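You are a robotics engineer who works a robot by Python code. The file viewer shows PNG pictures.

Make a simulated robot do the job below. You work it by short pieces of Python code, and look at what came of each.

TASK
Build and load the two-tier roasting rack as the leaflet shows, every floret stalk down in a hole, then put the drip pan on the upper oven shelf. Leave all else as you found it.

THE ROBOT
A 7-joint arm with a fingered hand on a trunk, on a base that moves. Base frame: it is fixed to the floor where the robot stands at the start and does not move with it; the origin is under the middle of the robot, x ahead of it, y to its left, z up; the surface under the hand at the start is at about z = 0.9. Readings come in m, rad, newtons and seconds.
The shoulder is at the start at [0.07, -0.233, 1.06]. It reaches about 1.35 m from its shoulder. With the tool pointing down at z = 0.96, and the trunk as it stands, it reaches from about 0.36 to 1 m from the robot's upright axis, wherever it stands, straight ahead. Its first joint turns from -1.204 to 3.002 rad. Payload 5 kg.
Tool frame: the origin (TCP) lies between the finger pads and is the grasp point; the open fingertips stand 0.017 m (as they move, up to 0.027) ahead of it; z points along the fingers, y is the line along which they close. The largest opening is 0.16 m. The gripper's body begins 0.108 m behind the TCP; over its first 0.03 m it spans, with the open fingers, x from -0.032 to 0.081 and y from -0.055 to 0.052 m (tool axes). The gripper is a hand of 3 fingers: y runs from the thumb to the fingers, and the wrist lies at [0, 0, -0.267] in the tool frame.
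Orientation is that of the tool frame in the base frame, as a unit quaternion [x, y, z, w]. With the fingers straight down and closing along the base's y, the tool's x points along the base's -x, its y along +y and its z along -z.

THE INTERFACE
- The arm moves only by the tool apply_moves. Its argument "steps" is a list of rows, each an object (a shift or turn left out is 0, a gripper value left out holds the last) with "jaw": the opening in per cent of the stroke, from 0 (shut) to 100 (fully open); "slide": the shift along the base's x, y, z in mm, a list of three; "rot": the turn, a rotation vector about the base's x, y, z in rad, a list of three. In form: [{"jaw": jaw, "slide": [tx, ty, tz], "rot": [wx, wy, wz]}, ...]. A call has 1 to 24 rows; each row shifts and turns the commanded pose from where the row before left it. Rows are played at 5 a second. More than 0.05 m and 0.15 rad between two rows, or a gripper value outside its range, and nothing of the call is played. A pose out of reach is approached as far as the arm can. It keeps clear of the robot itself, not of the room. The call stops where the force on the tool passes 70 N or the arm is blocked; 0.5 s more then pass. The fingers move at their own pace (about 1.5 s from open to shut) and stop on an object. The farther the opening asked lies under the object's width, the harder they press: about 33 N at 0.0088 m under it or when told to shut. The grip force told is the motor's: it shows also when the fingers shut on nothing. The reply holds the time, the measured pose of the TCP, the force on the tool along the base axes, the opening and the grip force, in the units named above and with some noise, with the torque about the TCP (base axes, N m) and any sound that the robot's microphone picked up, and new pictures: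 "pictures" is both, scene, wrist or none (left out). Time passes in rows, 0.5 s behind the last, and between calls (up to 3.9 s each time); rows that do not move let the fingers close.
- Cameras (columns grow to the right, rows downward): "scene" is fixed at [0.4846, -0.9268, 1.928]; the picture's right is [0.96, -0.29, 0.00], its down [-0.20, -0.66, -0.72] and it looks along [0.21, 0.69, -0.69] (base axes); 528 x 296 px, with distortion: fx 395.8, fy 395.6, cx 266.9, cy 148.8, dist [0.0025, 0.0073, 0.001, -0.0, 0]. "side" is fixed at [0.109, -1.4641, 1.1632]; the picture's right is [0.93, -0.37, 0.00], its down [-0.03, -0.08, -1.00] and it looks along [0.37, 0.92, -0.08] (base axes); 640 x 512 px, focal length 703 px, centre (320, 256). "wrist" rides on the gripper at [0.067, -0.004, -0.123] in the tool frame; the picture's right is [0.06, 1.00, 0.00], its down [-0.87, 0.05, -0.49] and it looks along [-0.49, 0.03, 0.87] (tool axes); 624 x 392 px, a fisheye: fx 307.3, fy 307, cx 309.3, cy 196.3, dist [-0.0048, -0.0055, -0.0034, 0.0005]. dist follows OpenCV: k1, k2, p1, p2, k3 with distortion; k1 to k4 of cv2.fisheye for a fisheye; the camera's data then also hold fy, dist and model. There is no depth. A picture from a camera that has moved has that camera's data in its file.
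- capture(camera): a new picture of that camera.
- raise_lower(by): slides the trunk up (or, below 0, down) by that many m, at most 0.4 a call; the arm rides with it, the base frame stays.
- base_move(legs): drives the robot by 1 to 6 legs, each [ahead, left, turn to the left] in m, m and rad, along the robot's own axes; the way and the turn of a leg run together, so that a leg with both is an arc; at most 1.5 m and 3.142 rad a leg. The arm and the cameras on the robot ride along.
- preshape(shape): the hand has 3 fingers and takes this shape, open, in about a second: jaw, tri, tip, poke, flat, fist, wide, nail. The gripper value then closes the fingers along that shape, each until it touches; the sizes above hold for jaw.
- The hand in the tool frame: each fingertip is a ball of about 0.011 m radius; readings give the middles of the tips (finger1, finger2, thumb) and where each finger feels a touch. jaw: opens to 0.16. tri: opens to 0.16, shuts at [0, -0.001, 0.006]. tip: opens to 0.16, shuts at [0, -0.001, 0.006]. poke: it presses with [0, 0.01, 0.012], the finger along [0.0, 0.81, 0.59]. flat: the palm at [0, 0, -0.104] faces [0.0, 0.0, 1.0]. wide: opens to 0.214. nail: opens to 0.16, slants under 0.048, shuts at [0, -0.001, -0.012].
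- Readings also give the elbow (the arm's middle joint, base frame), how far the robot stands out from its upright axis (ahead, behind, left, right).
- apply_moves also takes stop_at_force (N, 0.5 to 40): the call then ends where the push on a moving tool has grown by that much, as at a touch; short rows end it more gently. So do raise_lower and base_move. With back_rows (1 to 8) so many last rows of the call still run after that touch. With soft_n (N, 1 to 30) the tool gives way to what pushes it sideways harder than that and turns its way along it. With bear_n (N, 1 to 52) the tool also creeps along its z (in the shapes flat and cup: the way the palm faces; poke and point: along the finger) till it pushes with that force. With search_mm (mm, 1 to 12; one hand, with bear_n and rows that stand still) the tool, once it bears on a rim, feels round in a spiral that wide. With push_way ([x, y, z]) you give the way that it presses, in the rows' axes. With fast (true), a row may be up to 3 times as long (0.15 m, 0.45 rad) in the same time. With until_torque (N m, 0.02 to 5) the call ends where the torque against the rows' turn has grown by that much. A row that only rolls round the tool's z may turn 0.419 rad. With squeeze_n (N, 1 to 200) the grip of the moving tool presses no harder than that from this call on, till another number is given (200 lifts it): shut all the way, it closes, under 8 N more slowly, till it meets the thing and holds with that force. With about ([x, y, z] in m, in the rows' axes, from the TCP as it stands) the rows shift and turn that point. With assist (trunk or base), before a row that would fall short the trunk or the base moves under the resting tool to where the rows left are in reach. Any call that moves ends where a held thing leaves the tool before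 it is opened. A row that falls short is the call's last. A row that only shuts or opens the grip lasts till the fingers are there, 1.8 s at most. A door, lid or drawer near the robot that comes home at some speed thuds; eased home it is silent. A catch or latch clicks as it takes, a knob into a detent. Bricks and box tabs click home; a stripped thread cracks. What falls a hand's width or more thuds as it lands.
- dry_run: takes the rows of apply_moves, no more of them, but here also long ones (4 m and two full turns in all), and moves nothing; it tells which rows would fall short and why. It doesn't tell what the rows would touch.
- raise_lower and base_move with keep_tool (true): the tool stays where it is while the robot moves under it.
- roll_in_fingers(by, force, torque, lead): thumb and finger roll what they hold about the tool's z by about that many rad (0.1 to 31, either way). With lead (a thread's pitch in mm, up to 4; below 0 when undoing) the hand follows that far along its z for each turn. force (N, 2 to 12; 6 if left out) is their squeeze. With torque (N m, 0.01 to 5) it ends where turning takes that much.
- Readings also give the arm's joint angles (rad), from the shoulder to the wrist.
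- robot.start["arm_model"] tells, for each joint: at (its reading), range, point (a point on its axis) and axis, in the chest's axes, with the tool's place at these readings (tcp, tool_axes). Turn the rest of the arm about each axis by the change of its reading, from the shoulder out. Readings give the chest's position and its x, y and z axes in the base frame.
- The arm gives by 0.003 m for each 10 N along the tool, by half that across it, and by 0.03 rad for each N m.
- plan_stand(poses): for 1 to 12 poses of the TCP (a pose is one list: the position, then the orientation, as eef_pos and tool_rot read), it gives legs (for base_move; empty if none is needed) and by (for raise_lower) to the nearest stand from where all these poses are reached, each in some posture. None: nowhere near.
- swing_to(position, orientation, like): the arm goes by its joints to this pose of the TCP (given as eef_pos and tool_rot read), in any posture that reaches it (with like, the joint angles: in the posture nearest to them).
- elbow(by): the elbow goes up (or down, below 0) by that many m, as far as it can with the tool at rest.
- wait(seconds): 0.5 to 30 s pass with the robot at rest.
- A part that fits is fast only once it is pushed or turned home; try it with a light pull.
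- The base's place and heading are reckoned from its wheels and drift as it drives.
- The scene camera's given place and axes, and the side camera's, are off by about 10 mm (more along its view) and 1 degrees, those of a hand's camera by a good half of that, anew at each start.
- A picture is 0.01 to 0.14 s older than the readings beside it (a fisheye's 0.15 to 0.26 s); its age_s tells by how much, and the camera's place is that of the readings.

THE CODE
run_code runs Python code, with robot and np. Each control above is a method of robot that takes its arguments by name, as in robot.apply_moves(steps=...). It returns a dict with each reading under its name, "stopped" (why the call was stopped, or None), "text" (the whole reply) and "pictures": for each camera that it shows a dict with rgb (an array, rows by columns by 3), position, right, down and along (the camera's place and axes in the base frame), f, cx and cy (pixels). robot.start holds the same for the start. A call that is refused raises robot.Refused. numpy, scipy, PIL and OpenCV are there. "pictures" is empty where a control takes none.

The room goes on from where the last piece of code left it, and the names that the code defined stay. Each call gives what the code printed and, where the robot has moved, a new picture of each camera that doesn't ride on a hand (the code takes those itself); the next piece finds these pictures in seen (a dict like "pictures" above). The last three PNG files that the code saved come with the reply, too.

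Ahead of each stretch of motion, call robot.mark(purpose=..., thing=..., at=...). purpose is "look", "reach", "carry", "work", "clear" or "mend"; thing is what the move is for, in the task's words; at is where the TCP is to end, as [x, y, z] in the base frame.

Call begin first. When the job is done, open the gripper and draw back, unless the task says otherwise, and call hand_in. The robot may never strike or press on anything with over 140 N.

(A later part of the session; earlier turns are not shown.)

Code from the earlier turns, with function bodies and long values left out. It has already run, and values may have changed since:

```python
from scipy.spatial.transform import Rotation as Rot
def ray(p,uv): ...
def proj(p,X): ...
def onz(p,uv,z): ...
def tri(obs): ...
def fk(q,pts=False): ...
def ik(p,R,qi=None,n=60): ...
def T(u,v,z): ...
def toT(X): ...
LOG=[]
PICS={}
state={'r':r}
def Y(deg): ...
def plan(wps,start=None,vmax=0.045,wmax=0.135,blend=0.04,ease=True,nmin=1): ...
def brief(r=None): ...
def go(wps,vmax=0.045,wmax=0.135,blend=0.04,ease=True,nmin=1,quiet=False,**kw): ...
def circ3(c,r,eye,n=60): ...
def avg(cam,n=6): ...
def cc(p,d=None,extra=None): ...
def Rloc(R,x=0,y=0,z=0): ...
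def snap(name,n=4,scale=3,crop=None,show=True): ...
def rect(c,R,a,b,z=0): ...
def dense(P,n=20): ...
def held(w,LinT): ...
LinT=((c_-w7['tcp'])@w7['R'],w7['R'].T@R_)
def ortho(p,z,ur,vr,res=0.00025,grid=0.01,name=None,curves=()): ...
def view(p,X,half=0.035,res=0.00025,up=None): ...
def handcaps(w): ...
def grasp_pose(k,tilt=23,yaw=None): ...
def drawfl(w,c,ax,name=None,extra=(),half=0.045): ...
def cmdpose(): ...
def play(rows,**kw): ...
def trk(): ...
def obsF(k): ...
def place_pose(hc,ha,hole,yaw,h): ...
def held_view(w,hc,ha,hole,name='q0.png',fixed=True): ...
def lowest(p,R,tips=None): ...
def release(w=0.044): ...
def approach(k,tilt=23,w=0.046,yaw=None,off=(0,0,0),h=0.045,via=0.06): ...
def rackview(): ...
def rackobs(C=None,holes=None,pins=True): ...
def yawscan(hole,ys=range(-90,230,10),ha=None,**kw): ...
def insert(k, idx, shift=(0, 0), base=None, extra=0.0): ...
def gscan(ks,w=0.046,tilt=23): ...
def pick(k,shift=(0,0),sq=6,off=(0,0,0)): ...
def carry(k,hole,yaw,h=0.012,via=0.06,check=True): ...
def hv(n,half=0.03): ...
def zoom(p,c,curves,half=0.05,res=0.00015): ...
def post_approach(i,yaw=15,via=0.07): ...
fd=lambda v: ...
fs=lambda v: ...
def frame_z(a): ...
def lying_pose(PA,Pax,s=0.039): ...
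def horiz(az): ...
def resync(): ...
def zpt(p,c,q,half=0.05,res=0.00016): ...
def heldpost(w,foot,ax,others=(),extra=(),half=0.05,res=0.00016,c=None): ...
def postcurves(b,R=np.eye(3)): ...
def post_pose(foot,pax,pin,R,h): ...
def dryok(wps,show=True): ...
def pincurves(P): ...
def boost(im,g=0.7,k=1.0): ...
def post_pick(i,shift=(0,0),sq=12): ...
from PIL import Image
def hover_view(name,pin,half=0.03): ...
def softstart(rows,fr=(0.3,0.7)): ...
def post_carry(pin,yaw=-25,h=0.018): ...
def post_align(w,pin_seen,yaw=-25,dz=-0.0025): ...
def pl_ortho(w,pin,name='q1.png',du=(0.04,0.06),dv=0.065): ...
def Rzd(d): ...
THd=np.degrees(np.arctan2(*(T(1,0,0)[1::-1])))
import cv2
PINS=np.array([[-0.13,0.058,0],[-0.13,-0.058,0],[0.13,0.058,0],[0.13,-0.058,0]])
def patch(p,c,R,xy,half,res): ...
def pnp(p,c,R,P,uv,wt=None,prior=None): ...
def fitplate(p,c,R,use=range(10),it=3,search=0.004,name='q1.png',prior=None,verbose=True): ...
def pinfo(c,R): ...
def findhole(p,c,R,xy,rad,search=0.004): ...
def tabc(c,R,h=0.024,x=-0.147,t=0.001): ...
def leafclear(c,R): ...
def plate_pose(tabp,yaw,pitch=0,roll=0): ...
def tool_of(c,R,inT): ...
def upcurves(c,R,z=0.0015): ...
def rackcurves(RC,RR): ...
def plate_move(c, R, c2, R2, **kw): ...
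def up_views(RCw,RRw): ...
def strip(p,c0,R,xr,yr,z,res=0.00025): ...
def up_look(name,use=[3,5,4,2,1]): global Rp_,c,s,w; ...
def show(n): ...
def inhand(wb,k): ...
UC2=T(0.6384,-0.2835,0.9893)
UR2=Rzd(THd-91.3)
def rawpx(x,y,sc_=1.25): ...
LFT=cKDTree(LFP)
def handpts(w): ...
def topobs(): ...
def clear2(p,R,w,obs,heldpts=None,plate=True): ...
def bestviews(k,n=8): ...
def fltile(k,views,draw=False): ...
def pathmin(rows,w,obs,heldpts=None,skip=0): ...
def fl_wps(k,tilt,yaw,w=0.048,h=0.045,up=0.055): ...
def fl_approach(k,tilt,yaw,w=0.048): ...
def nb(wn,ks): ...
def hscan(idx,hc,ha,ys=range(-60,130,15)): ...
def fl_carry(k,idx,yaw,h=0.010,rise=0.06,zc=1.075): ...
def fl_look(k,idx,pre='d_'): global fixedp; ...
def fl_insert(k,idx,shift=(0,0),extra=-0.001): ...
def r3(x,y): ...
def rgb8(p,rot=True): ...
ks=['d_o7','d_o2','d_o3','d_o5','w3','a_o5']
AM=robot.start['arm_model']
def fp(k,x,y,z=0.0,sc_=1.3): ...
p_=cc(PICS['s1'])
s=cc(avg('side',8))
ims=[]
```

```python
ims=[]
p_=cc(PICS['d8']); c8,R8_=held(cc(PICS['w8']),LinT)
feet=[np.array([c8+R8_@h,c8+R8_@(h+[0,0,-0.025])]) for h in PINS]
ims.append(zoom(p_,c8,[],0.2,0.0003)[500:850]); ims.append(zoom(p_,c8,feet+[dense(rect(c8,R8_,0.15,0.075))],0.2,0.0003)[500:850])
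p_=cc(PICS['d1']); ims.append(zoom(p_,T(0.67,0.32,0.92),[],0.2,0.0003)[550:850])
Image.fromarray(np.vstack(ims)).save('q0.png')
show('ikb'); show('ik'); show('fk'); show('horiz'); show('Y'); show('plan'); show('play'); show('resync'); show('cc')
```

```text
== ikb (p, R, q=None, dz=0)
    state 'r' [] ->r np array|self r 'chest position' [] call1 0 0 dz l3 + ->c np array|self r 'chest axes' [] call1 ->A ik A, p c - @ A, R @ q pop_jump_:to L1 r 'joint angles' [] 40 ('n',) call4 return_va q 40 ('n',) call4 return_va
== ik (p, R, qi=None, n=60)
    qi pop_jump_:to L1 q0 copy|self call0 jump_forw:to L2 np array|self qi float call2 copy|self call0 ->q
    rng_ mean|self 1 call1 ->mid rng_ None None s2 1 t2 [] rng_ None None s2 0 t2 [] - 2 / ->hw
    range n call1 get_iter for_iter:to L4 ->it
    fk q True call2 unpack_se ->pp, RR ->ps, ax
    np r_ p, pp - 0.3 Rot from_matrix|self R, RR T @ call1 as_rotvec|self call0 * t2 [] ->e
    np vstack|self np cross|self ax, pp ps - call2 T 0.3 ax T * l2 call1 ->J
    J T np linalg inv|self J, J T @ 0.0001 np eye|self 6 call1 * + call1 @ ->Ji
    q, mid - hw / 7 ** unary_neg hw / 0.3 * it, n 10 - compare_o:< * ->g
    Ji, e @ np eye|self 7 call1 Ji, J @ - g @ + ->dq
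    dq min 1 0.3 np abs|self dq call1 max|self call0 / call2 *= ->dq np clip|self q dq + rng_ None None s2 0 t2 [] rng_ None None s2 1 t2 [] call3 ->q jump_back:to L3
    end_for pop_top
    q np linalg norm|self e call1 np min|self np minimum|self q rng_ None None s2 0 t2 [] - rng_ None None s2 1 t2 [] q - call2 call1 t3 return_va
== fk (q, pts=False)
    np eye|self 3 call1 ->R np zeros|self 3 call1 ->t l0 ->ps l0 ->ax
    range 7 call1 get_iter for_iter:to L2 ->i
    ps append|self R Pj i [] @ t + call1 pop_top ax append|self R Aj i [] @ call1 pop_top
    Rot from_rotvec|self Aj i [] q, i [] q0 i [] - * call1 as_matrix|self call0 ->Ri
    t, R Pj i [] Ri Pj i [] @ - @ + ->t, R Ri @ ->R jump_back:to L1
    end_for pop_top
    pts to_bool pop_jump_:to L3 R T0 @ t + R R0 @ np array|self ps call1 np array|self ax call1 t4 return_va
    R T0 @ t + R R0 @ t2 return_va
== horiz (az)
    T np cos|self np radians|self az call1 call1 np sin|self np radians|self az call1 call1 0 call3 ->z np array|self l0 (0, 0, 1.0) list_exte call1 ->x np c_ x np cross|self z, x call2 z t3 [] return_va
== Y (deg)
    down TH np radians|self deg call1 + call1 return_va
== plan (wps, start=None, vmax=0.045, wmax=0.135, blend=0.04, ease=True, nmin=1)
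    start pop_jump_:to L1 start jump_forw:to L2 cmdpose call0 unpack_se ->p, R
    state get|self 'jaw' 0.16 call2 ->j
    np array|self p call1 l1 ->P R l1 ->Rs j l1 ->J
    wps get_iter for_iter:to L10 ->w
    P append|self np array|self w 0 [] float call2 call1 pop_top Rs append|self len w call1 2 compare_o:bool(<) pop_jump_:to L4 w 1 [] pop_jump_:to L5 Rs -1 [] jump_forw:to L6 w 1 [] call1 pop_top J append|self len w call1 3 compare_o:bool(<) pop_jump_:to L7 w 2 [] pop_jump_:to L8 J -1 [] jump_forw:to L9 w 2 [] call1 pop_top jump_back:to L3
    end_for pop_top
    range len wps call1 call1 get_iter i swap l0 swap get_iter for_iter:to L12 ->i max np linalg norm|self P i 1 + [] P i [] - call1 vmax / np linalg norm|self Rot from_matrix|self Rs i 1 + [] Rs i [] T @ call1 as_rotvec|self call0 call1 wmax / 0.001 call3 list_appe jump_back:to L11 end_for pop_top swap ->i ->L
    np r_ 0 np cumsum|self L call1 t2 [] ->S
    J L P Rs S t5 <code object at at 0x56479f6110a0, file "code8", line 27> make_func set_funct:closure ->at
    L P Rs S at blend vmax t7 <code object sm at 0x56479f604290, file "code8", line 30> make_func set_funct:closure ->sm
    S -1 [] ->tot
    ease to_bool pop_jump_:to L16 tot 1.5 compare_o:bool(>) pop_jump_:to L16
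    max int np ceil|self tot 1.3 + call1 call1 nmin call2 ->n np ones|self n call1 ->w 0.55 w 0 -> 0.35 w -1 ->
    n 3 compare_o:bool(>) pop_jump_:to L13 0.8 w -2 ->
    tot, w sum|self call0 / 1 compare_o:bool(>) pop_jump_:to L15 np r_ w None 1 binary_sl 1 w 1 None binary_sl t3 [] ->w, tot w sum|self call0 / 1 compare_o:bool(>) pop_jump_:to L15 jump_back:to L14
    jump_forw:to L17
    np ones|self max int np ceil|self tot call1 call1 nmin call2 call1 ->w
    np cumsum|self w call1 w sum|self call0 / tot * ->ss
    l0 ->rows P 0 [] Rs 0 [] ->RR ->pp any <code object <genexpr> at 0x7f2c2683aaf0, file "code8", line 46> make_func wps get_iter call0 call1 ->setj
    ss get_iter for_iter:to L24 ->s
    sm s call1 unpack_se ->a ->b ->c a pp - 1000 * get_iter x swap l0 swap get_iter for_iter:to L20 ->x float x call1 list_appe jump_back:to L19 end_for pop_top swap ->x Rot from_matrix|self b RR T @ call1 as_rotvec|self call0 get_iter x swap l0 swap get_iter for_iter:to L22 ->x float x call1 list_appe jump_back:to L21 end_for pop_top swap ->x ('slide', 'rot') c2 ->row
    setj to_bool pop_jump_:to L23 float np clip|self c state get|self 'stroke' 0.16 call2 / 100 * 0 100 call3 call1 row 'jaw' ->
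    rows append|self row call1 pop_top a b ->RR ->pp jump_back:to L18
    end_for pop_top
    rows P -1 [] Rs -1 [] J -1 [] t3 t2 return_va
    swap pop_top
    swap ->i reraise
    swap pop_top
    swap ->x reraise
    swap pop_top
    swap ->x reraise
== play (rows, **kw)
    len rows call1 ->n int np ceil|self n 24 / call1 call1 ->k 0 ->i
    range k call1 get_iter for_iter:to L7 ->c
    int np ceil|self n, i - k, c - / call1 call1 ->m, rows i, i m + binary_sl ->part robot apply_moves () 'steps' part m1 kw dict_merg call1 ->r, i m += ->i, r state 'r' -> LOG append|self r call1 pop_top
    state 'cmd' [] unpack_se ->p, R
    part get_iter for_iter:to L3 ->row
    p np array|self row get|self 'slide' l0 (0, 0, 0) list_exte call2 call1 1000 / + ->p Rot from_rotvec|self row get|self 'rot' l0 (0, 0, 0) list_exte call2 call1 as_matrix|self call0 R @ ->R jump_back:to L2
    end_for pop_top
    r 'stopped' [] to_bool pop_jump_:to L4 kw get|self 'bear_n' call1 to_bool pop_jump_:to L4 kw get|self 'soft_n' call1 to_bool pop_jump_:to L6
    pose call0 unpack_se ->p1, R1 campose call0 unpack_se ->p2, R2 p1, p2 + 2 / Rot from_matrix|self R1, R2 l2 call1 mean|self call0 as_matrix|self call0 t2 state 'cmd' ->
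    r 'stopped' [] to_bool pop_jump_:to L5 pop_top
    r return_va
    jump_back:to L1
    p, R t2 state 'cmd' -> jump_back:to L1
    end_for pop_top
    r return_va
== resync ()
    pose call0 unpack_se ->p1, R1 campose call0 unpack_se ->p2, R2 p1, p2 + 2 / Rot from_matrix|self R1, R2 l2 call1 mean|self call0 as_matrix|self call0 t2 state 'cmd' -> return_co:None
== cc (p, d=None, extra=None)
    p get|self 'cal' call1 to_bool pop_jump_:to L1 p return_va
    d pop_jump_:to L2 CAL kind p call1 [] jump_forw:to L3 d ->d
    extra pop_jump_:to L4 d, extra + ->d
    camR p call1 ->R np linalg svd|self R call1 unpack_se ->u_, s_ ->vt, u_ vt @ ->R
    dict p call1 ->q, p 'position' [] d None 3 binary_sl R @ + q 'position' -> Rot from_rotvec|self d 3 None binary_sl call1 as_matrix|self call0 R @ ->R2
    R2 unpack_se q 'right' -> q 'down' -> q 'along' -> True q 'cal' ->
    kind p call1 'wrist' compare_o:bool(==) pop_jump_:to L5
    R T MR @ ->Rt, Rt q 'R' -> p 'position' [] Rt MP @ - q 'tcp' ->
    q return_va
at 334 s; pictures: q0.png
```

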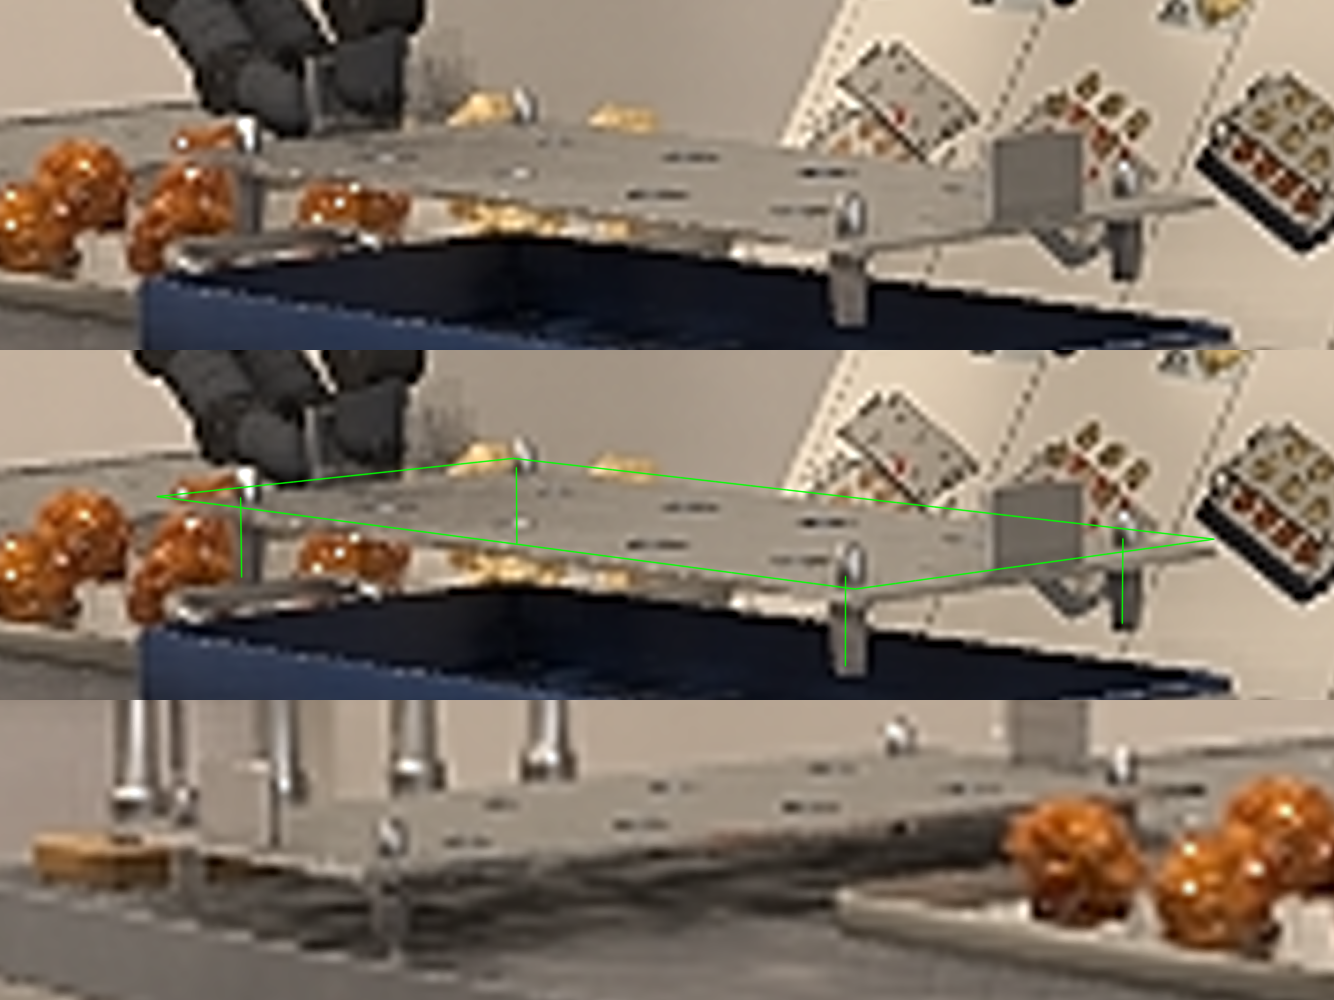

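```python
def HR(az,pitch):
    # hand pointing along table azimuth az, pitch up in deg; thumb on top, fingers below, camera on the right
    return Rloc(Y(90+az),x=90+pitch)
def chest(bu,bv,hd,cz):
    A=Rzd(THd+hd).T
    return T(bu,bv,cz)+A.T@[0.005,0,0],A
QS=[np.array([1.8,0.3,-2.1,1.6,-1.0,-0.2,0.05]),np.array([1.0,0.6,-1.5,1.6,-0.3,-0.8,0.0]),np.array([0.5,0.5,-0.8,1.6,0.3,-0.5,0.0])]
def ikat(p,R,st,q=None,n=60):
    c_,A=chest(*st)
    best=None
    for qi in ([q] if q is not None else QS):
        o=ik(A@(p-c_),A@R,qi,n=n)
        if best is None or (o[1]>1e-3,-o[2])<(best[1]>1e-3,-best[2]): best=o
    ps=fk(best[0],True)[2]
    return best[0],best[1],best[2],np.array([toT(c_+A.T@x) for x in ps])
np.set_printoptions(suppress=True,precision=3,linewidth=170)
print('pan at table')
for st in [(0.02,0.22,0,1.42),(-0.1,0.0,0,1.42),(-0.2,-0.05,0,1.35),(-0.2,0.2,0,1.35),(-0.1,0.3,0,1.3),(-0.2,0.0,30,1.3)]:
    q,e,m,ps=ikat(T(0.49,-0.283,0.945),HR(-1,10),st); print(st,q,round(e,4),round(m,2),'elbow',ps[3])
print('pan at oven')
for st in [(-0.62,0.5,130,1.0),(-0.62,0.5,150,1.0),(-0.62,0.5,110,1.0),(-0.62,0.5,130,0.8),(-1.1,0.47,90,1.0),(-1.1,0.47,120,0.9)]:
    q,e,m,ps=ikat(T(-1.1,1.36,0.55),HR(90,10),st); print(st,q,round(e,4),round(m,2),'elbow',ps[3])
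print('travel/look')
for st in [(0.02,0.22,0,1.42)]:
    for pos,pit in [((0.55,0.1,1.12),-45),((0.6,0.1,1.12),-30),((0.6,0.0,1.15),-20)]:
        q,e,m,ps=ikat(T(*pos),HR(0,pit),st,np.array(state['r']['joint angles'])); print(pos,pit,q,round(e,4),round(m,2),'elbow',ps[3])
```

```text
pan at table
(0.02, 0.22, 0, 1.42) [-0.755  1.043 -0.43   2.063  1.139  0.222 -2.39 ] 0.0 0.33 elbow [-0.087 -0.489  1.182]
(-0.1, 0.0, 0, 1.42) [-0.233  0.785 -0.837  2.112  1.07   0.02  -2.8  ] 0.0 0.2 elbow [-0.1   -0.609  1.01 ]
(-0.2, -0.05, 0, 1.35) [ 0.05   0.744 -0.95   2.13   1.076 -0.203 -2.881] 0.0 0.12 elbow [-0.084 -0.64   0.92 ]
(-0.2, 0.2, 0, 1.35) [ 0.001  1.185 -0.922  2.005  1.107 -0.154 -2.338] 0.0 0.36 elbow [-0.106 -0.54   1.113]
(-0.1, 0.3, 0, 1.3) [-0.275  1.469 -0.876  2.079  1.338 -0.098 -2.157] 0.0 0.13 elbow [-0.03  -0.487  1.213]
(-0.2, 0.0, 30, 1.3) [-0.824  0.63   0.021  2.337  0.995 -0.112 -2.785] 0.0 0.18 elbow [-0.123 -0.605  0.965]
pan at oven
(-0.62, 0.5, 130, 1.0) [ 1.336  0.285 -2.207  1.376 -0.077 -1.94  -0.777] 0.0 0.07 elbow [-0.729  1.189  0.855]
(-0.62, 0.5, 150, 1.0) [ 1.578 -0.071 -2.566  1.482 -1.466 -0.477  1.556] 0.4173 0.0 elbow [-1.08   0.962  0.976]
(-0.62, 0.5, 110, 1.0) [ 1.284 -0.141 -2.141  1.092 -0.562 -1.783 -0.42 ] 0.0 0.22 elbow [-0.709  1.1    0.828]
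(-0.62, 0.5, 130, 0.8) [ 1.523  0.425 -2.048  1.654 -0.141 -1.997 -0.955] 0.0 0.01 elbow [-0.671  1.233  0.762]
(-1.1, 0.47, 90, 1.0) [ 0.522  0.334 -1.266  1.581  1.15  -0.336 -2.795] 0.0 0.21 elbow [-0.718  0.822  0.538]
(-1.1, 0.47, 120, 0.9) [ 1.814 -0.401 -2.566  2.316 -1.466 -0.52   2.25 ] 0.5375 0.0 elbow [-1.392  0.961  0.995]
travel/look
(0.55, 0.1, 1.12) -45 [ 2.248 -0.109 -2.457  2.513 -1.263 -0.839  1.193] 0.1456 0.0 elbow [0.54  0.075 1.749]
(0.6, 0.1, 1.12) -30 [ 2.124 -0.401 -2.566  2.513 -1.466 -0.96   1.962] 0.1695 0.0 elbow [0.538 0.228 1.664]
(0.6, 0.0, 1.15) -20 [ 2.122 -0.401 -2.566  2.513 -1.466 -1.001  2.621] 0.4021 0.0 elbow [0.539 0.228 1.663]
at 334 s; pictures: none, as the robot has not moved
```

```python
PC2=T(0.6385,-0.2835,0.901); PR2=Rzd(THd-91.3)
Rs=Rloc(Y(-5.8),y=11)
print(np.round(toT(Rs[:,2]),3),np.round(toT(Rs[:,0]),3))
tipsO=np.array([[0.015,0.091,0.006],[-0.015,0.091,0.006],[0,-0.092,0.005]])
tw=tipsO@Rs.T; L=tw@PR2; print(L)
gap=0.008
ps=PC2+PR2@np.array([0,0.082+0.011+gap-(L[0,1]+L[2,1])/2,0]); ps[2]=0.901+0.0175-tw[1,2]
print(toT(ps),[np.round(((ps+t)-PC2)@PR2,4) for t in tw])
# hand model for the wide-open hand
def openpts():
    cs=[]
    for x in (-0.015,0.015):
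        cs+=[([x,0.091,0.006],[x,0.09,-0.02],0.0115),([x,0.09,-0.02],[x,0.083,-0.05],0.0145),([x*1.1,0.083,-0.05],[x*1.1,0.045,-0.11],0.016)]
    cs+=[([0,-0.092,0.005],[0,-0.092,-0.02],0.012),([0,-0.092,-0.02],[0,-0.085,-0.05],0.016),([0,-0.085,-0.05],[0,-0.04,-0.11],0.018),([0.067,0,-0.123],[0.067,0,-0.123],0.025),([0,0,-0.14],[0,0,-0.3],0.045)]
    return np.vstack([np.linspace(a,b,7) for a,b,_ in cs]),np.repeat([c[2] for c in cs],7)
OP,OR_=openpts()
ob=topobs()+[(x,0.0015) for x in dense(rect(UC2,UR2,0.15,0.075),80)]
C_=np.array([o[0] for o in ob]); r_=np.array([o[1] for o in ob])
def oclear(p,R):
    Q=p+OP@R.T
    return round(1000*float(np.min(np.linalg.norm(Q[:,None]-C_[None],axis=2)-OR_[:,None]-r_[None]))),round(1000*float(np.min(LFT.query(Q)[0]-OR_)))
print('at contact',oclear(ps-T(gap,0,0),Rs),'descent',[oclear(ps+T(0.011*h/0.1,0,h),Rs) for h in (0,0.03,0.06,0.09,0.12)])
p,R=cmdpose()
wps=[(p+[0,0,0.06],R,None),(ps+T(0.016,0,0.155),Rs,0.16),(ps+T(0.008,0,0.05),Rs,0.16)]
rows=plan(wps)[0]; pp,RRr=p,R; out=[]
for x in rows:
    pp=pp+np.array(x['slide'])/1000; RRr=Rot.from_rotvec(x['rot']).as_matrix()@RRr; out.append((np.round(toT(pp),3).tolist(),round(x['jaw']),oclear(pp,RRr)))
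print(*out,sep='\n')
print(dryok(wps+[(ps,Rs,0.16),(ps-T(0.11,0,0),Rs,0.16)]))
```

```text
[-0.19   0.019 -0.982] [-0.977  0.099  0.191]
[[-0.092 -0.009 -0.003]
 [-0.09   0.021 -0.009]
 [ 0.092 -0.008 -0.005]]
[ 0.748 -0.286  0.927] [array([-0.092,  0.101,  0.023]), array([-0.09 ,  0.13 ,  0.018]), array([0.092, 0.101, 0.021])]
at contact (10, 56) descent [(18, 48), (19, 60), (20, 72), (29, 84), (53, 95)]
([0.603, -0.209, 1.045], 26, (8, 223))
([0.609, -0.213, 1.077], 28, (36, 233))
([0.634, -0.224, 1.083], 40, (41, 216))
([0.662, -0.238, 1.082], 53, (44, 192))
([0.69, -0.251, 1.082], 66, (53, 169))
([0.719, -0.264, 1.082], 79, (55, 147))
([0.746, -0.277, 1.081], 92, (68, 125))
([0.76, -0.285, 1.063], 100, (65, 105))
([0.76, -0.286, 1.025], 100, (35, 86))
([0.757, -0.286, 0.992], 100, (22, 72))
([0.756, -0.286, 0.977], 100, (22, 65))
True
at 334 s; pictures: scene, side
```

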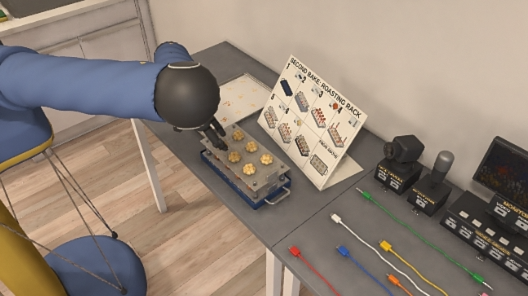

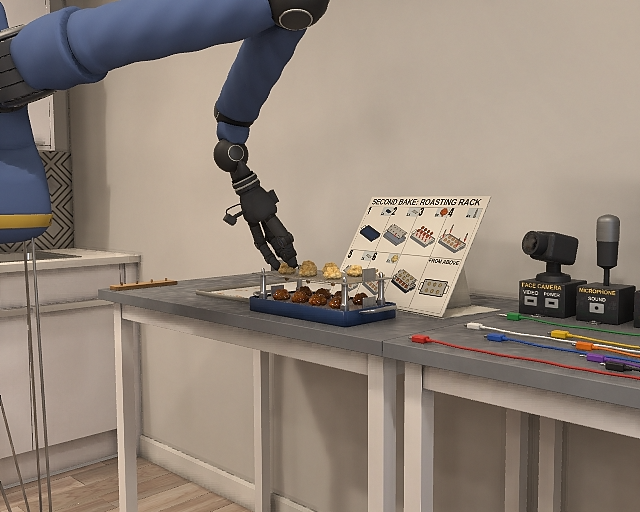

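```python
robot.mark(purpose='reach',thing='drip pan',at=list(ps))
r=go(wps); trk()
w=snap('sl0',n=5,scale=2)
def pancv(c,R): 
    return [dense(rect(c,R,0.157,0.082,0.032)),dense(rect(c,R,0.157,0.082,0.0))]
cur=pancv(PC2,PR2)+upcurves(UC2,UR2,0.0)+[circ3(ps+t,0.011,w['position']) for t in tw]
Image.fromarray(zoom(w,PC2+PR2@[0,0.07,0.04],cur,0.17,0.0003)[250:900]).save('q0.png')
```

```text
t 337.0 uvz [ 0.755 -0.288  0.975] F [0.3, 0.2, 0.2] M [0.04, -0.02, -0.03] open 0.1601 grip 0.0 q [1.899, 0.89, -2.285, 1.569, -1.265, 0.316, 0.716] 
    ["joints allow a turn about the tool's z of: [2.269, -3.665]"]
    err mm [-1.  -1.8 -1.9] deg [-0.4  -0.5  -0.06] rows 11
    cam-cmd mm [ 0.1 -1.3 -1.7] deg [-0.61 -0.22 -0.23]
at 337 s; pictures: scene, side, sl0.png, q0.png
```

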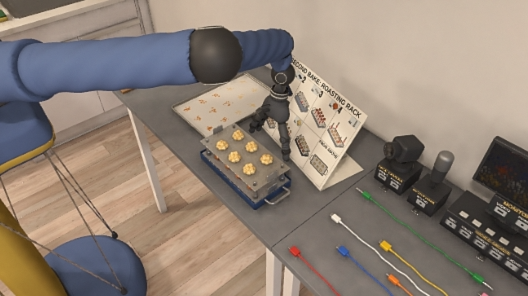

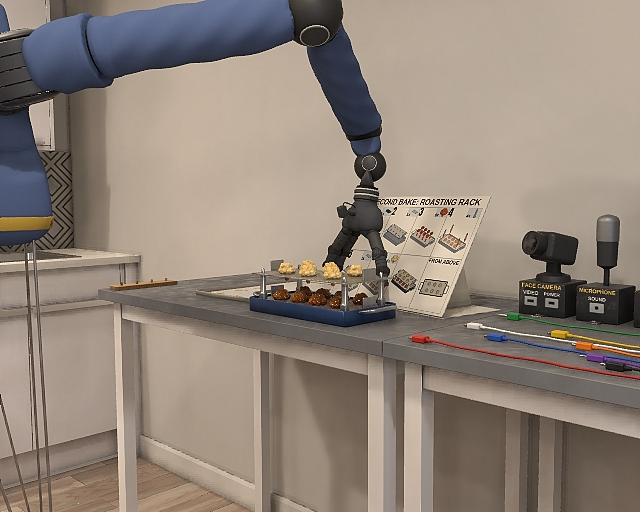

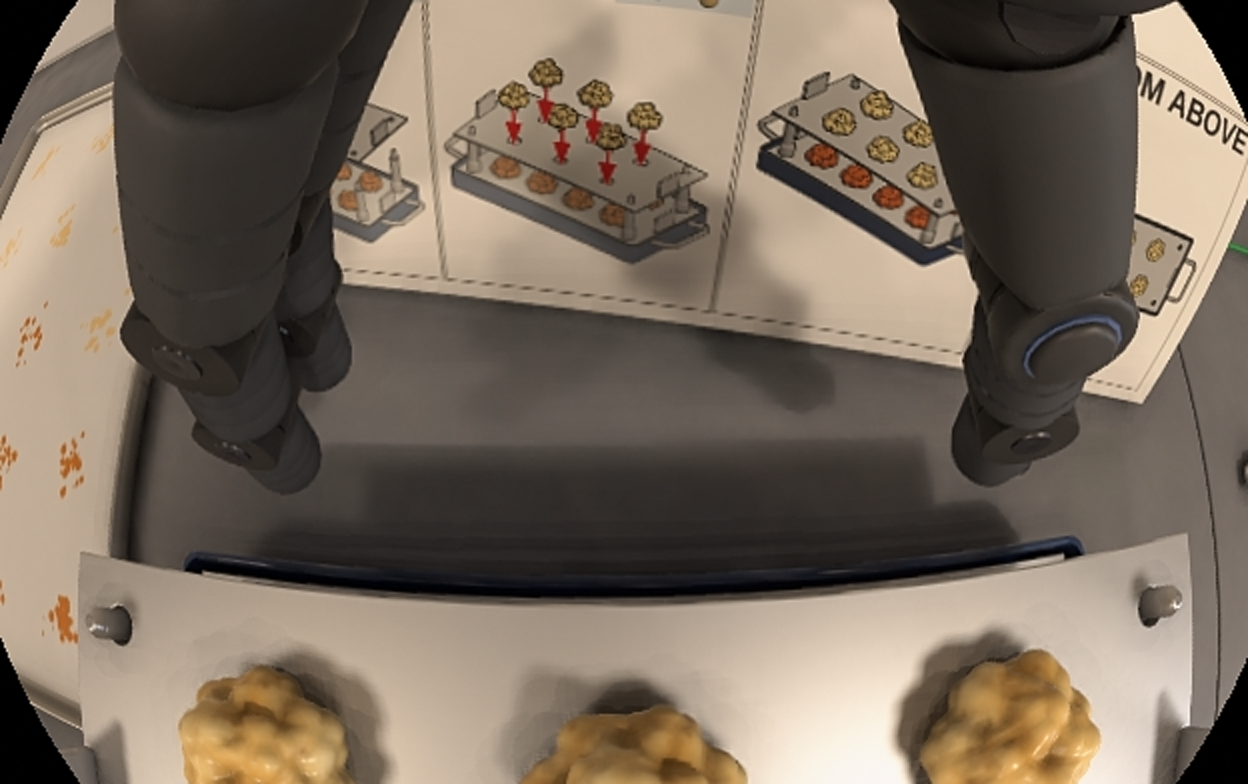

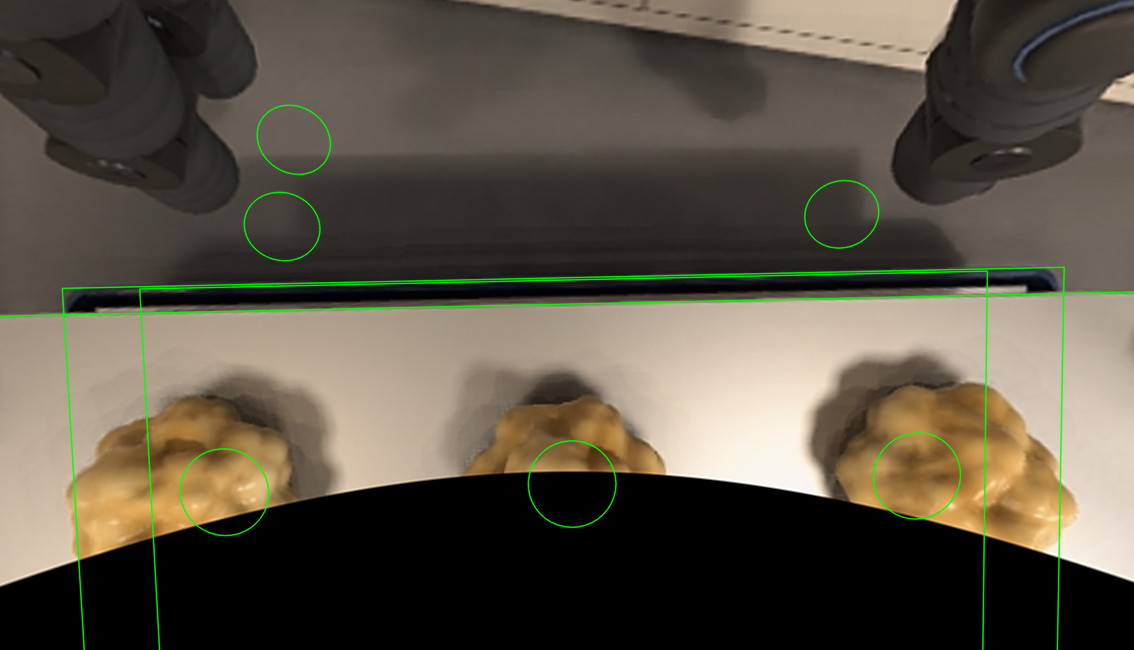

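```python
ps2=ps+[0,0,0.0015]
r=go([(ps2,Rs,0.16)],vmax=0.014)
if 'touch' not in r['text']:
    pe=ps2+PR2@[0,-0.106,0]
    robot.mark(purpose='work',thing='drip pan',at=list(pe))
    r=go([(pe,Rs,0.16)],vmax=0.005,stop_at_force=30)
    print(r['text'])
    for x in LOG[-2:]: print(x['wrist_force'])
w=snap('sl1',n=5,scale=2)
s=cc(avg('side',8)); sc=cc(avg('scene',8))
PC3=PC2+PR2@[0,-0.098,0]
edge=[dense(np.array([T(0.5138,0.0,0.901),T(0.5065,-0.55,0.901)]))]
cur=pancv(PC3,PR2)+upcurves(PC3+[0,0,0.0883],UR2,0.0)[:1]+edge
Image.fromarray(zoom(w,PC3+PR2@[0,0.07,0.04],cur,0.17,0.0003)[250:900]).save('q0.png')
Image.fromarray(np.hstack([zoom(s,PC3+[0,0,0.04],cur,0.2,0.0005),zoom(sc,PC3+[0,0,0.04],cur,0.2,0.0005)])).save('q1.png')
```

```text
t 338.4 uvz [ 0.748 -0.286  0.928] F [0.1, 1.0, -0.1] M [0.01, 0.02, 0.01] open 0.1601 grip 0.2 q [1.831, 0.888, -2.292, 1.566, -1.203, 0.279, 0.73] 
    ["joints allow a turn about the tool's z of: [2.269, -3.665]"]
    err mm [ 0.2  0.2 -1.1] deg [-0.4  -0.5  -0.06] rows 5
t 343.5 uvz [ 0.646 -0.283  0.929] F [8.1, 4.9, 0.3] M [-0.12, -0.06, -0.06] open 0.1601 grip 0.0 q [1.89, 1.051, -2.309, 1.826, -1.216, 0.168, 0.81] 
    ['touch: [[0.0225, 0.0897, 0.0075], -, [0.0102, -0.0932, 0.007]]', "joints allow a turn about the tool's z of: [2.269, -3.84]"]
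    err mm [3.6 0.7 0.2] deg [ 0.06 -0.3   0.25] rows 23
time_s: 343.5
eef_pos: [0.7048, 0.0004, 0.929]
tool_rot: [-0.157, 0.983, -0.015, -0.092]
wrist_force: [8.1, 4.9, 0.3]
moment: [-0.12, -0.06, -0.06]
opening: 0.1601
grip_force: 0.0
shape: jaw
fingertips: [[0.015, 0.0896, 0.0055], [-0.0153, 0.0908, 0.0059], [-0.0001, -0.092, 0.0053]]
touch: [[0.0225, 0.0897, 0.0075], -, [0.0102, -0.0932, 0.007]]
joint angles: [1.89, 1.051, -2.309, 1.826, -1.216, 0.168, 0.81]
elbow: [0.5422, -0.2889, 1.4845]
joints allow a turn about the tool's z of: [2.269, -3.84]
trunk travel left (down, up): [-0.806, 0.134]
robot x, y, heading: [-0.0705, 0.2111, 0.408]
stands out: [0.754, 0.28, 0.28, 0.813]
chest position: [-0.0622, 0.2079, 1.4149]
chest axes: [[0.9169, 0.3992, -0.0048], [-0.3991, 0.9169, 0.0055], [0.0066, -0.0031, 1.0]]
[0.1, 1.0, -0.1]
[8.1, 4.9, 0.3]
at 344 s; pictures: scene, side, sl1.png, q0.png, q1.png
```

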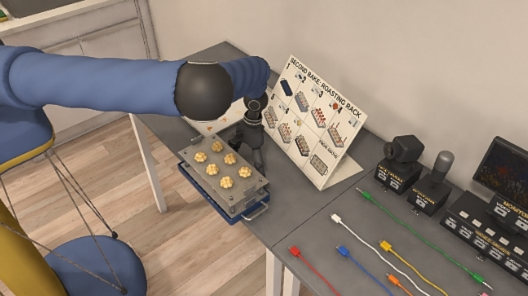

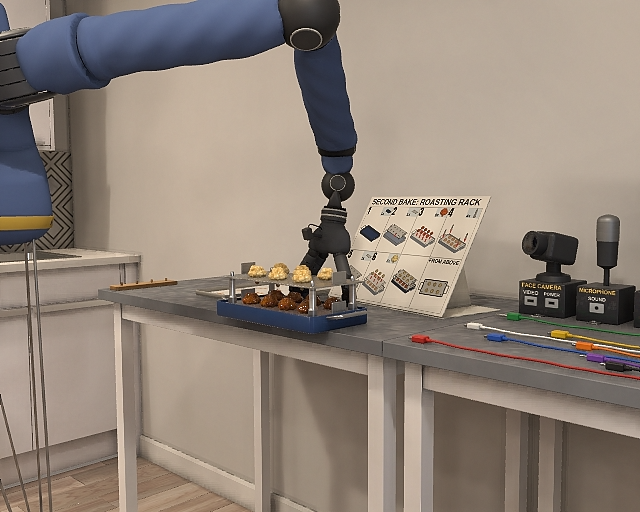

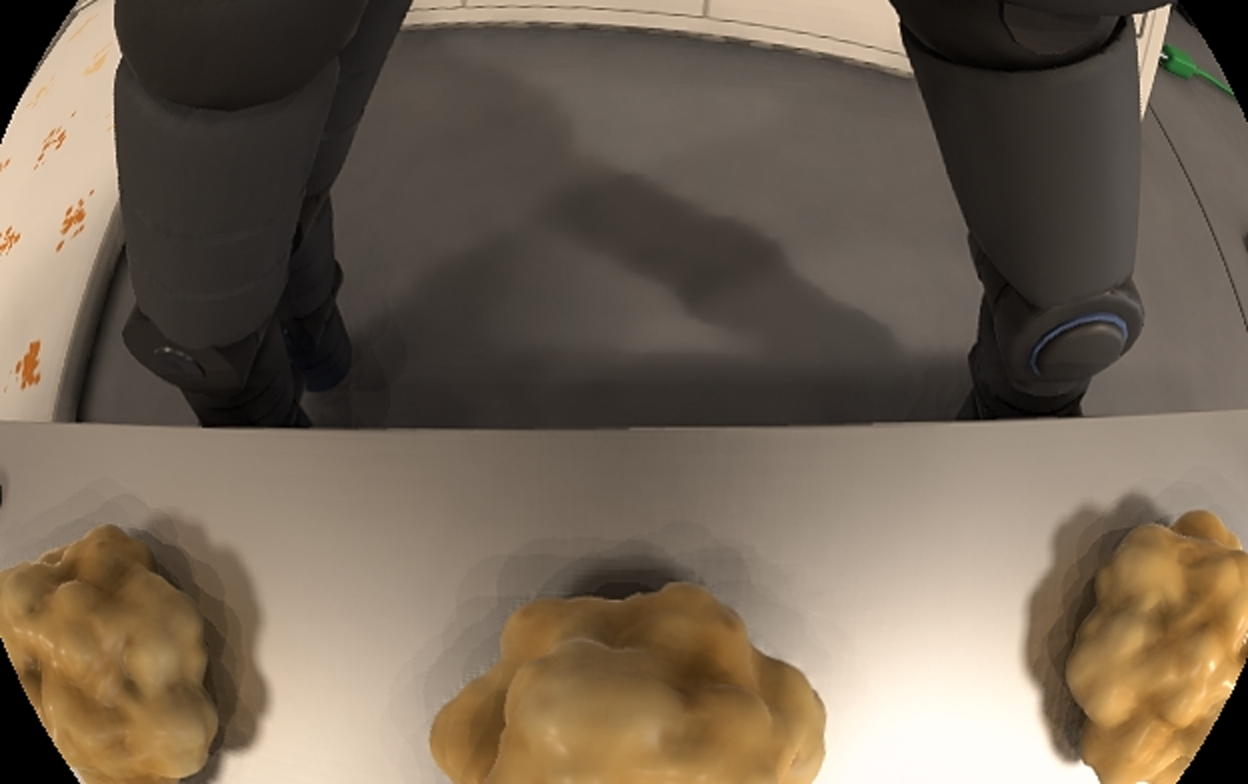

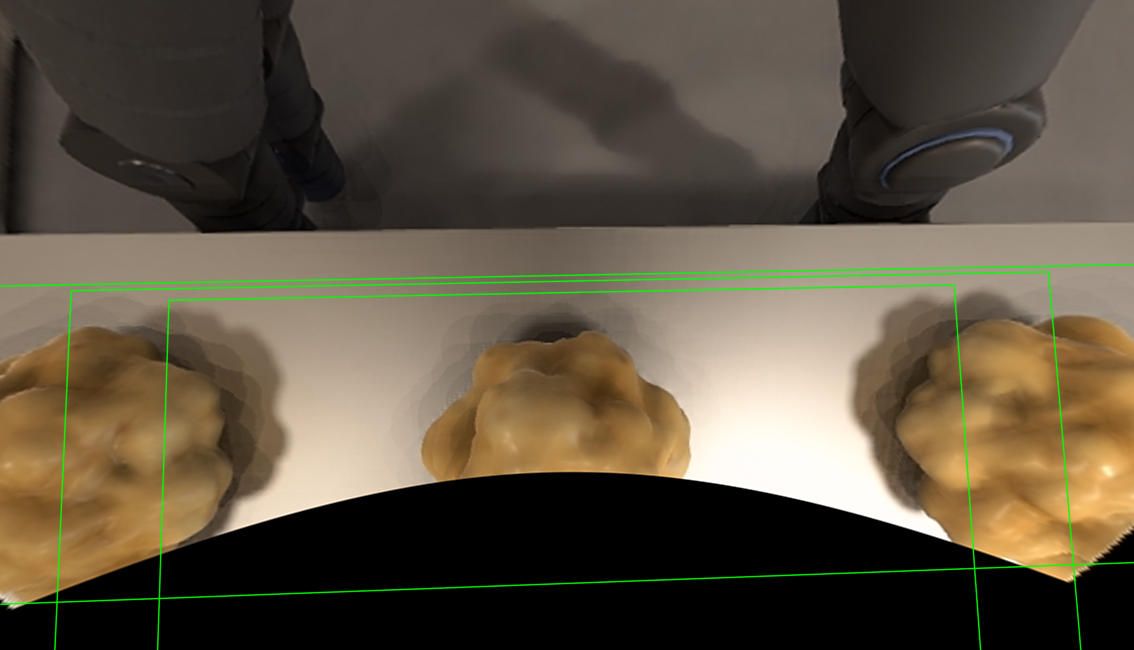

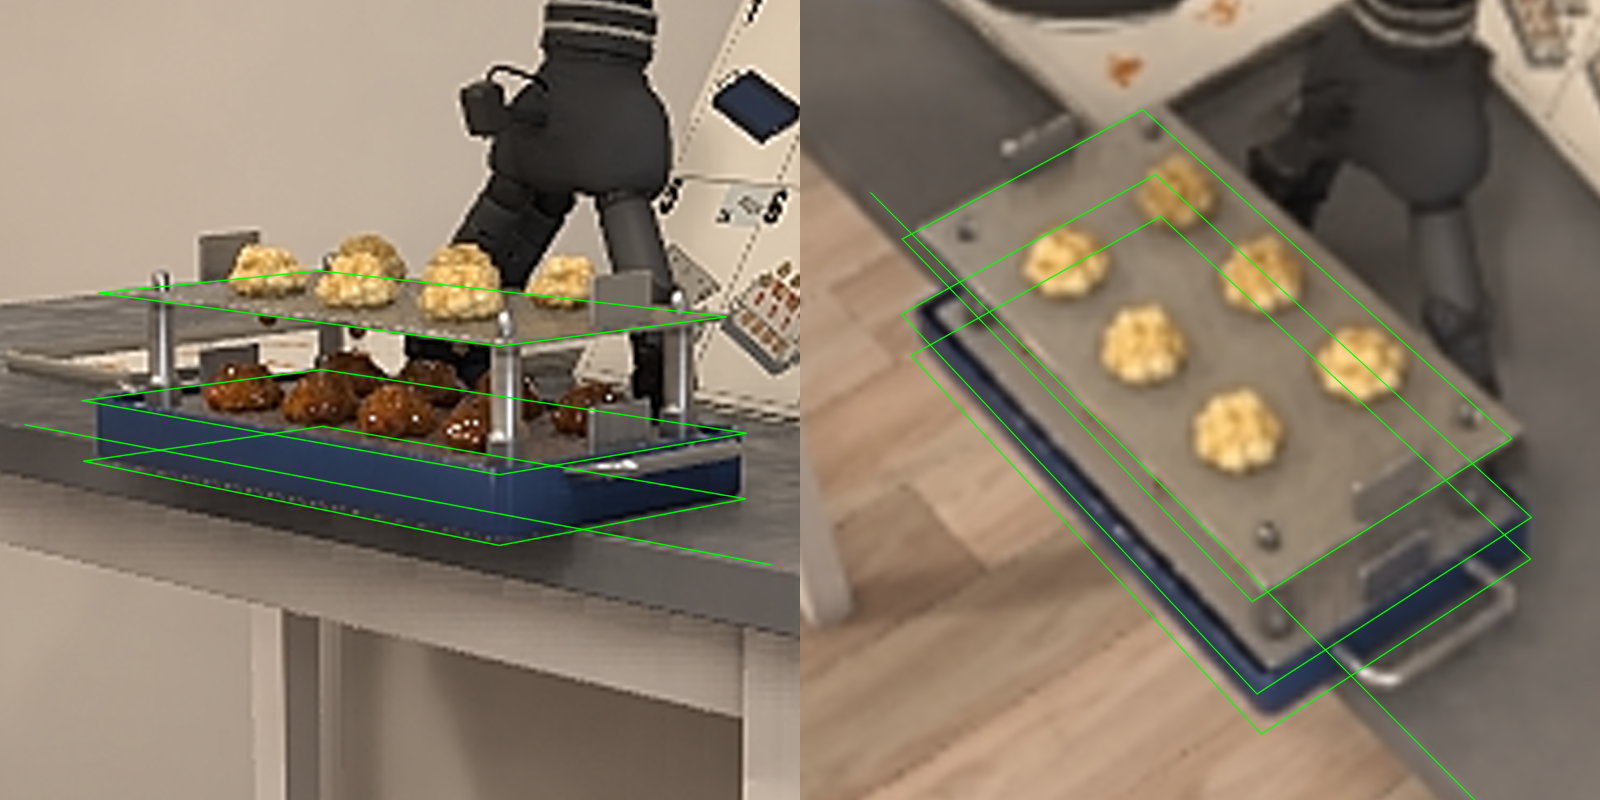

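```python
p,R=cmdpose()
r=go([(p+PR2@[0,-0.0085,0],Rzd(0.7)@R,0.16)],vmax=0.003)
w=snap('sl2',n=4,show=False)
sc=cc(avg('scene',10)); s=cc(avg('side',10))
PC3=PC2+PR2@[0,-0.100,0]
cur=pancv(PC3,PR2)+upcurves(PC3+[0,0,0.0883],UR2,0.0)+edge
Image.fromarray(np.hstack([zoom(w,PC3+PR2@[0,0.07,0.0883],cur,0.10,0.00025),zoom(sc,PC3+[0,0,0.04],cur,0.2,0.0005)])).save('q1.png')
pA=cc(PICS['d_o2']); pB=cc(PICS['w3'])
_,t3A,t2A=view(pA,T(-0.9,1.3,0.55),0.7,0.0025,up=np.array([0,0,1.0])); _,t3B,t2B=view(pB,T(-1.1,1.3,0.55),0.7,0.0025,up=np.array([0,0,1.0]))
def pxA(x,y): return np.asarray(proj(pA,t3A(np.array([x,y],float))))[0]
def pxB(x,y): return np.asarray(proj(pB,t3B(np.array([x,y],float))))[0]
for nm,a,b in [('bar R',(272,241),(1445-1120,265)),('knob R',(280,177),(1440-1120,193)),('top R',(322,137),(1497-1120,150)),('win TR',(273,250),(1440-1120,272))]:
    X,e=tri([(pA,pxA(*a)),(pB,pxB(*b))]); print(nm,toT(X),e)
def onv(p,uv,v):
    d=np.asarray(ray(p,uv))[0]; o=toT(p['position']); dt=toT(d); return o+dt*(v-o[1])/dt[1]
for v0 in (1.25,1.3):
    print(v0,[ (nm,np.round(onv(pB,pxB(*q),v0),3).tolist()) for nm,q in [('BL',(185,362)),('winTL',(200,220)),('winBL',(202,318)),('doorTL',(188,200)),('gapR',(368,236))]], np.round(onv(pA,pxA(318,470),v0),3), np.round(onv(pA,pxA(318,210),v0),3))
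```

```text
t 345.1 uvz [ 0.637 -0.284  0.929] F [8.3, 3.3, 0.5] M [0.03, -0.02, -0.06] open 0.1595 grip 0.1 q [1.894, 1.066, -2.309, 1.848, -1.22, 0.152, 0.812] 
    ['touch: [[0.0236, 0.0908, 0.008], -, [0.0105, -0.0918, 0.0074]]', "joints allow a turn about the tool's z of: [2.269, -3.84]"]
    err mm [ 3.7 -0.8  0.3] deg [ 0.02 -0.65 -0.32] rows 5
bar R [-0.925  1.304  0.639] [array([-0.7, -0.8]), array([1.2, 0.4])]
knob R [-0.829  1.225  0.822] [array([0.3, 0.4]), array([-0.5, -0.3])]
top R [-0.824  1.367  0.904] [array([-0. , -0.1]), array([0.1, 0. ])]
win TR [-0.898  1.275  0.629] [array([-0.2, -0.2]), array([0.3, 0.1])]
1.25 [('BL', [-1.553, 1.25, 0.176]), ('winTL', [-1.426, 1.25, 0.646]), ('winBL', [-1.432, 1.25, 0.356]), ('doorTL', [-1.495, 1.25, 0.689]), ('gapR', [-0.702, 1.25, 0.757])] [-0.723  1.25   0.111] [-0.731  1.25   0.749]
1.3 [('BL', [-1.656, 1.3, 0.127]), ('winTL', [-1.522, 1.3, 0.62]), ('winBL', [-1.529, 1.3, 0.317]), ('doorTL', [-1.595, 1.3, 0.666]), ('gapR', [-0.762, 1.3, 0.736])] [-0.767  1.3    0.081] [-0.775  1.3    0.739]
at 345 s; pictures: scene, side, q1.png
```

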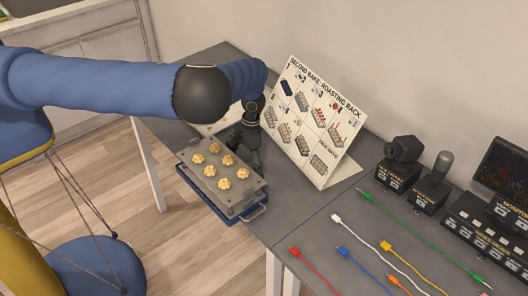

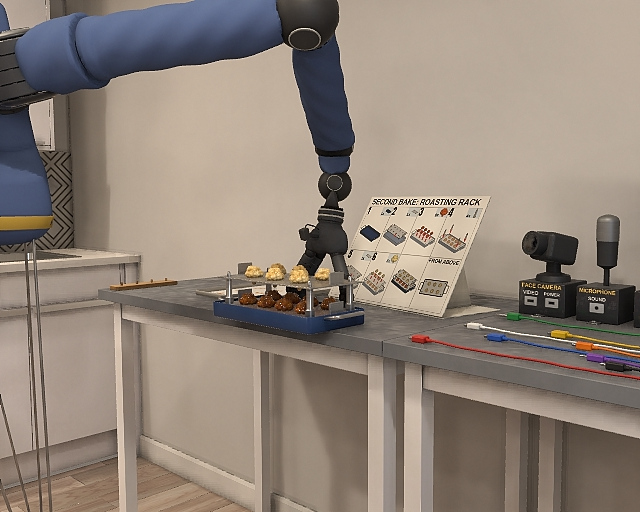

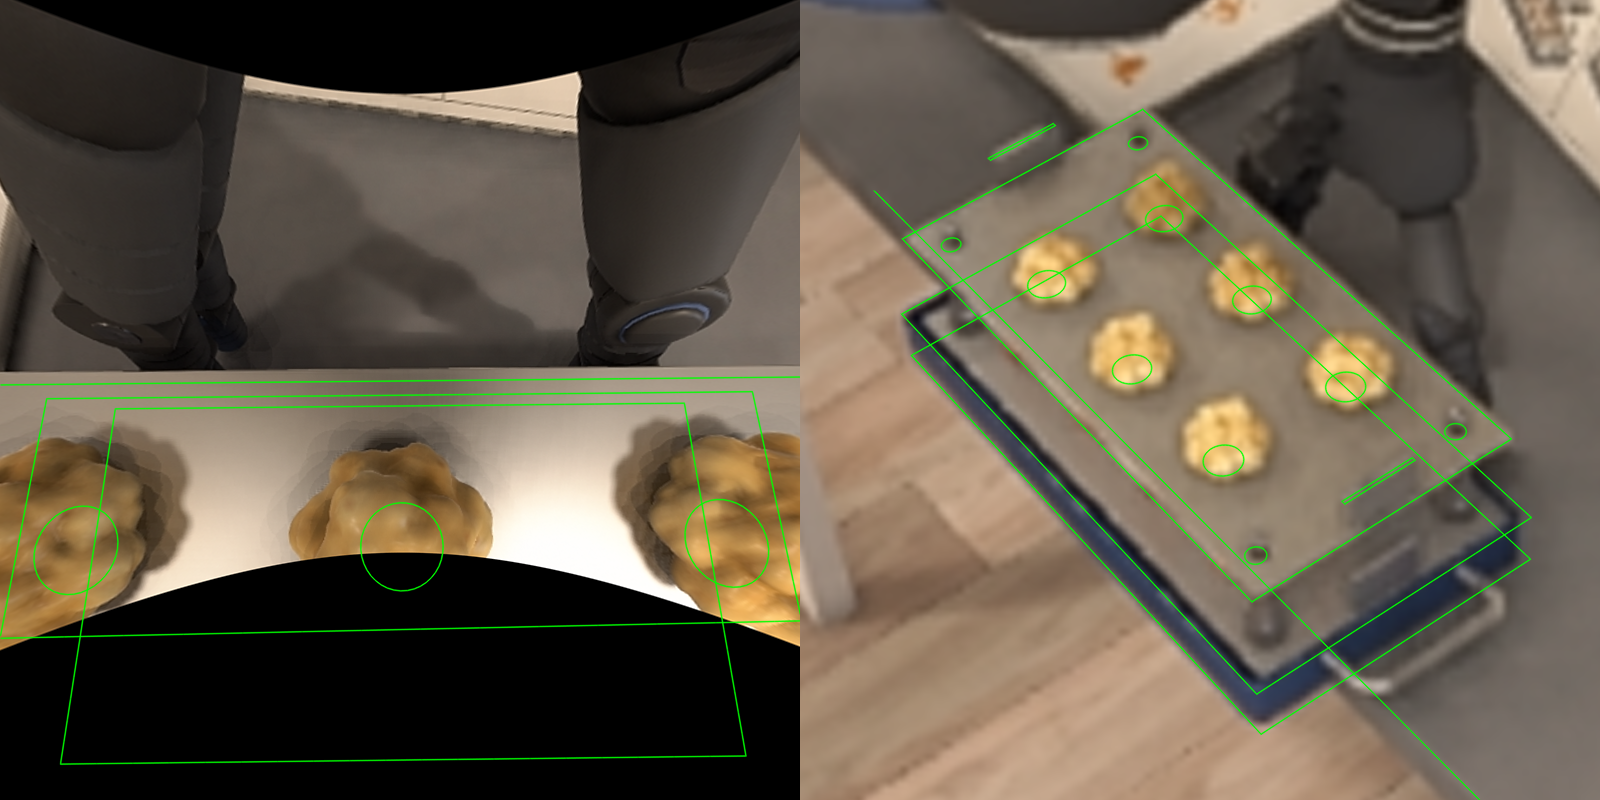

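```python
resync()
PC3=PC2+PR2@[0,-0.098,0]; UC3=PC3+[0,0,0.0883]
ob=[(c_+(UC3-UC2),r__) for c_,r__ in ob]; C_=np.array([o[0] for o in ob]); r_=np.array([o[1] for o in ob])
p,R=cmdpose()
Rtr=Rloc(Y(0),y=-32)
ptr=T(0.63,0.06,1.13)
wps=[(p+T(0.016,0,0.012),R,0.16),(p+T(0.035,0.0,0.16),R,0.16),(ptr,Rtr,0.16)]
rows=softstart(plan(wps,blend=0.02)[0],(0.35,0.65)); pp,RRr=p,R; out=[]
for x in rows:
    pp=pp+np.array(x['slide'])/1000; RRr=Rot.from_rotvec(x['rot']).as_matrix()@RRr; out.append((np.round(toT(pp),3).tolist(),oclear(pp,RRr)))
print(*out,sep='\n')
if dryok(wps) and min(o[1][0] for o in out)>7:
    robot.mark(purpose='clear',thing='drip pan',at=list(ptr))
    r=play(rows); brief(r); print(r['text'])
    w=snap('tr0',n=3,scale=2)
```

```text
([0.643, -0.284, 0.935], (9, 148))
([0.653, -0.284, 0.946], (20, 142))
([0.659, -0.284, 0.989], (22, 154))
([0.665, -0.284, 1.033], (44, 170))
([0.67, -0.283, 1.076], (82, 187))
([0.668, -0.252, 1.093], (92, 201))
([0.663, -0.209, 1.098], (92, 214))
([0.657, -0.165, 1.103], (95, 227))
([0.652, -0.121, 1.108], (94, 240))
([0.647, -0.078, 1.114], (101, 254))
([0.641, -0.034, 1.119], (111, 267))
([0.636, 0.01, 1.124], (126, 280))
([0.632, 0.045, 1.128], (144, 292))
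([0.63, 0.06, 1.13], (154, 298))
t 349.4 uvz [0.629 0.058 1.129] F [-0.1, -0.1, 0.1] M [0.01, 0.0, 0.02] open 0.1595 grip 0.0 q [2.414, 0.34, -2.553, 2.515, -0.754, -0.461, 1.817] 
    ["joints allow a turn about the tool's z of: [0.0, 0.0]"]
time_s: 349.4
eef_pos: [0.5529, 0.3059, 1.1292]
tool_rot: [-0.201, 0.941, 0.053, 0.266]
wrist_force: [-0.1, -0.1, 0.1]
moment: [0.01, 0.0, 0.02]
opening: 0.1595
grip_force: 0.0
shape: jaw
fingertips: [[0.015, 0.0916, 0.0054], [-0.0153, 0.0908, 0.0059], [-0.0001, -0.092, 0.0053]]
joint angles: [2.414, 0.34, -2.553, 2.515, -0.754, -0.461, 1.817]
elbow: [0.5026, 0.0249, 1.7936]
joints allow a turn about the tool's z of: [0.0, 0.0]
trunk travel left (down, up): [-0.806, 0.134]
robot x, y, heading: [-0.0705, 0.2111, 0.408]
stands out: [0.641, 0.28, 0.28, 0.502]
chest position: [-0.0663, 0.2075, 1.416]
chest axes: [[0.917, 0.3989, -0.0038], [-0.3989, 0.917, 0.0041], [0.0051, -0.0022, 1.0]]
at 349 s; pictures: scene, side, tr0.png
```

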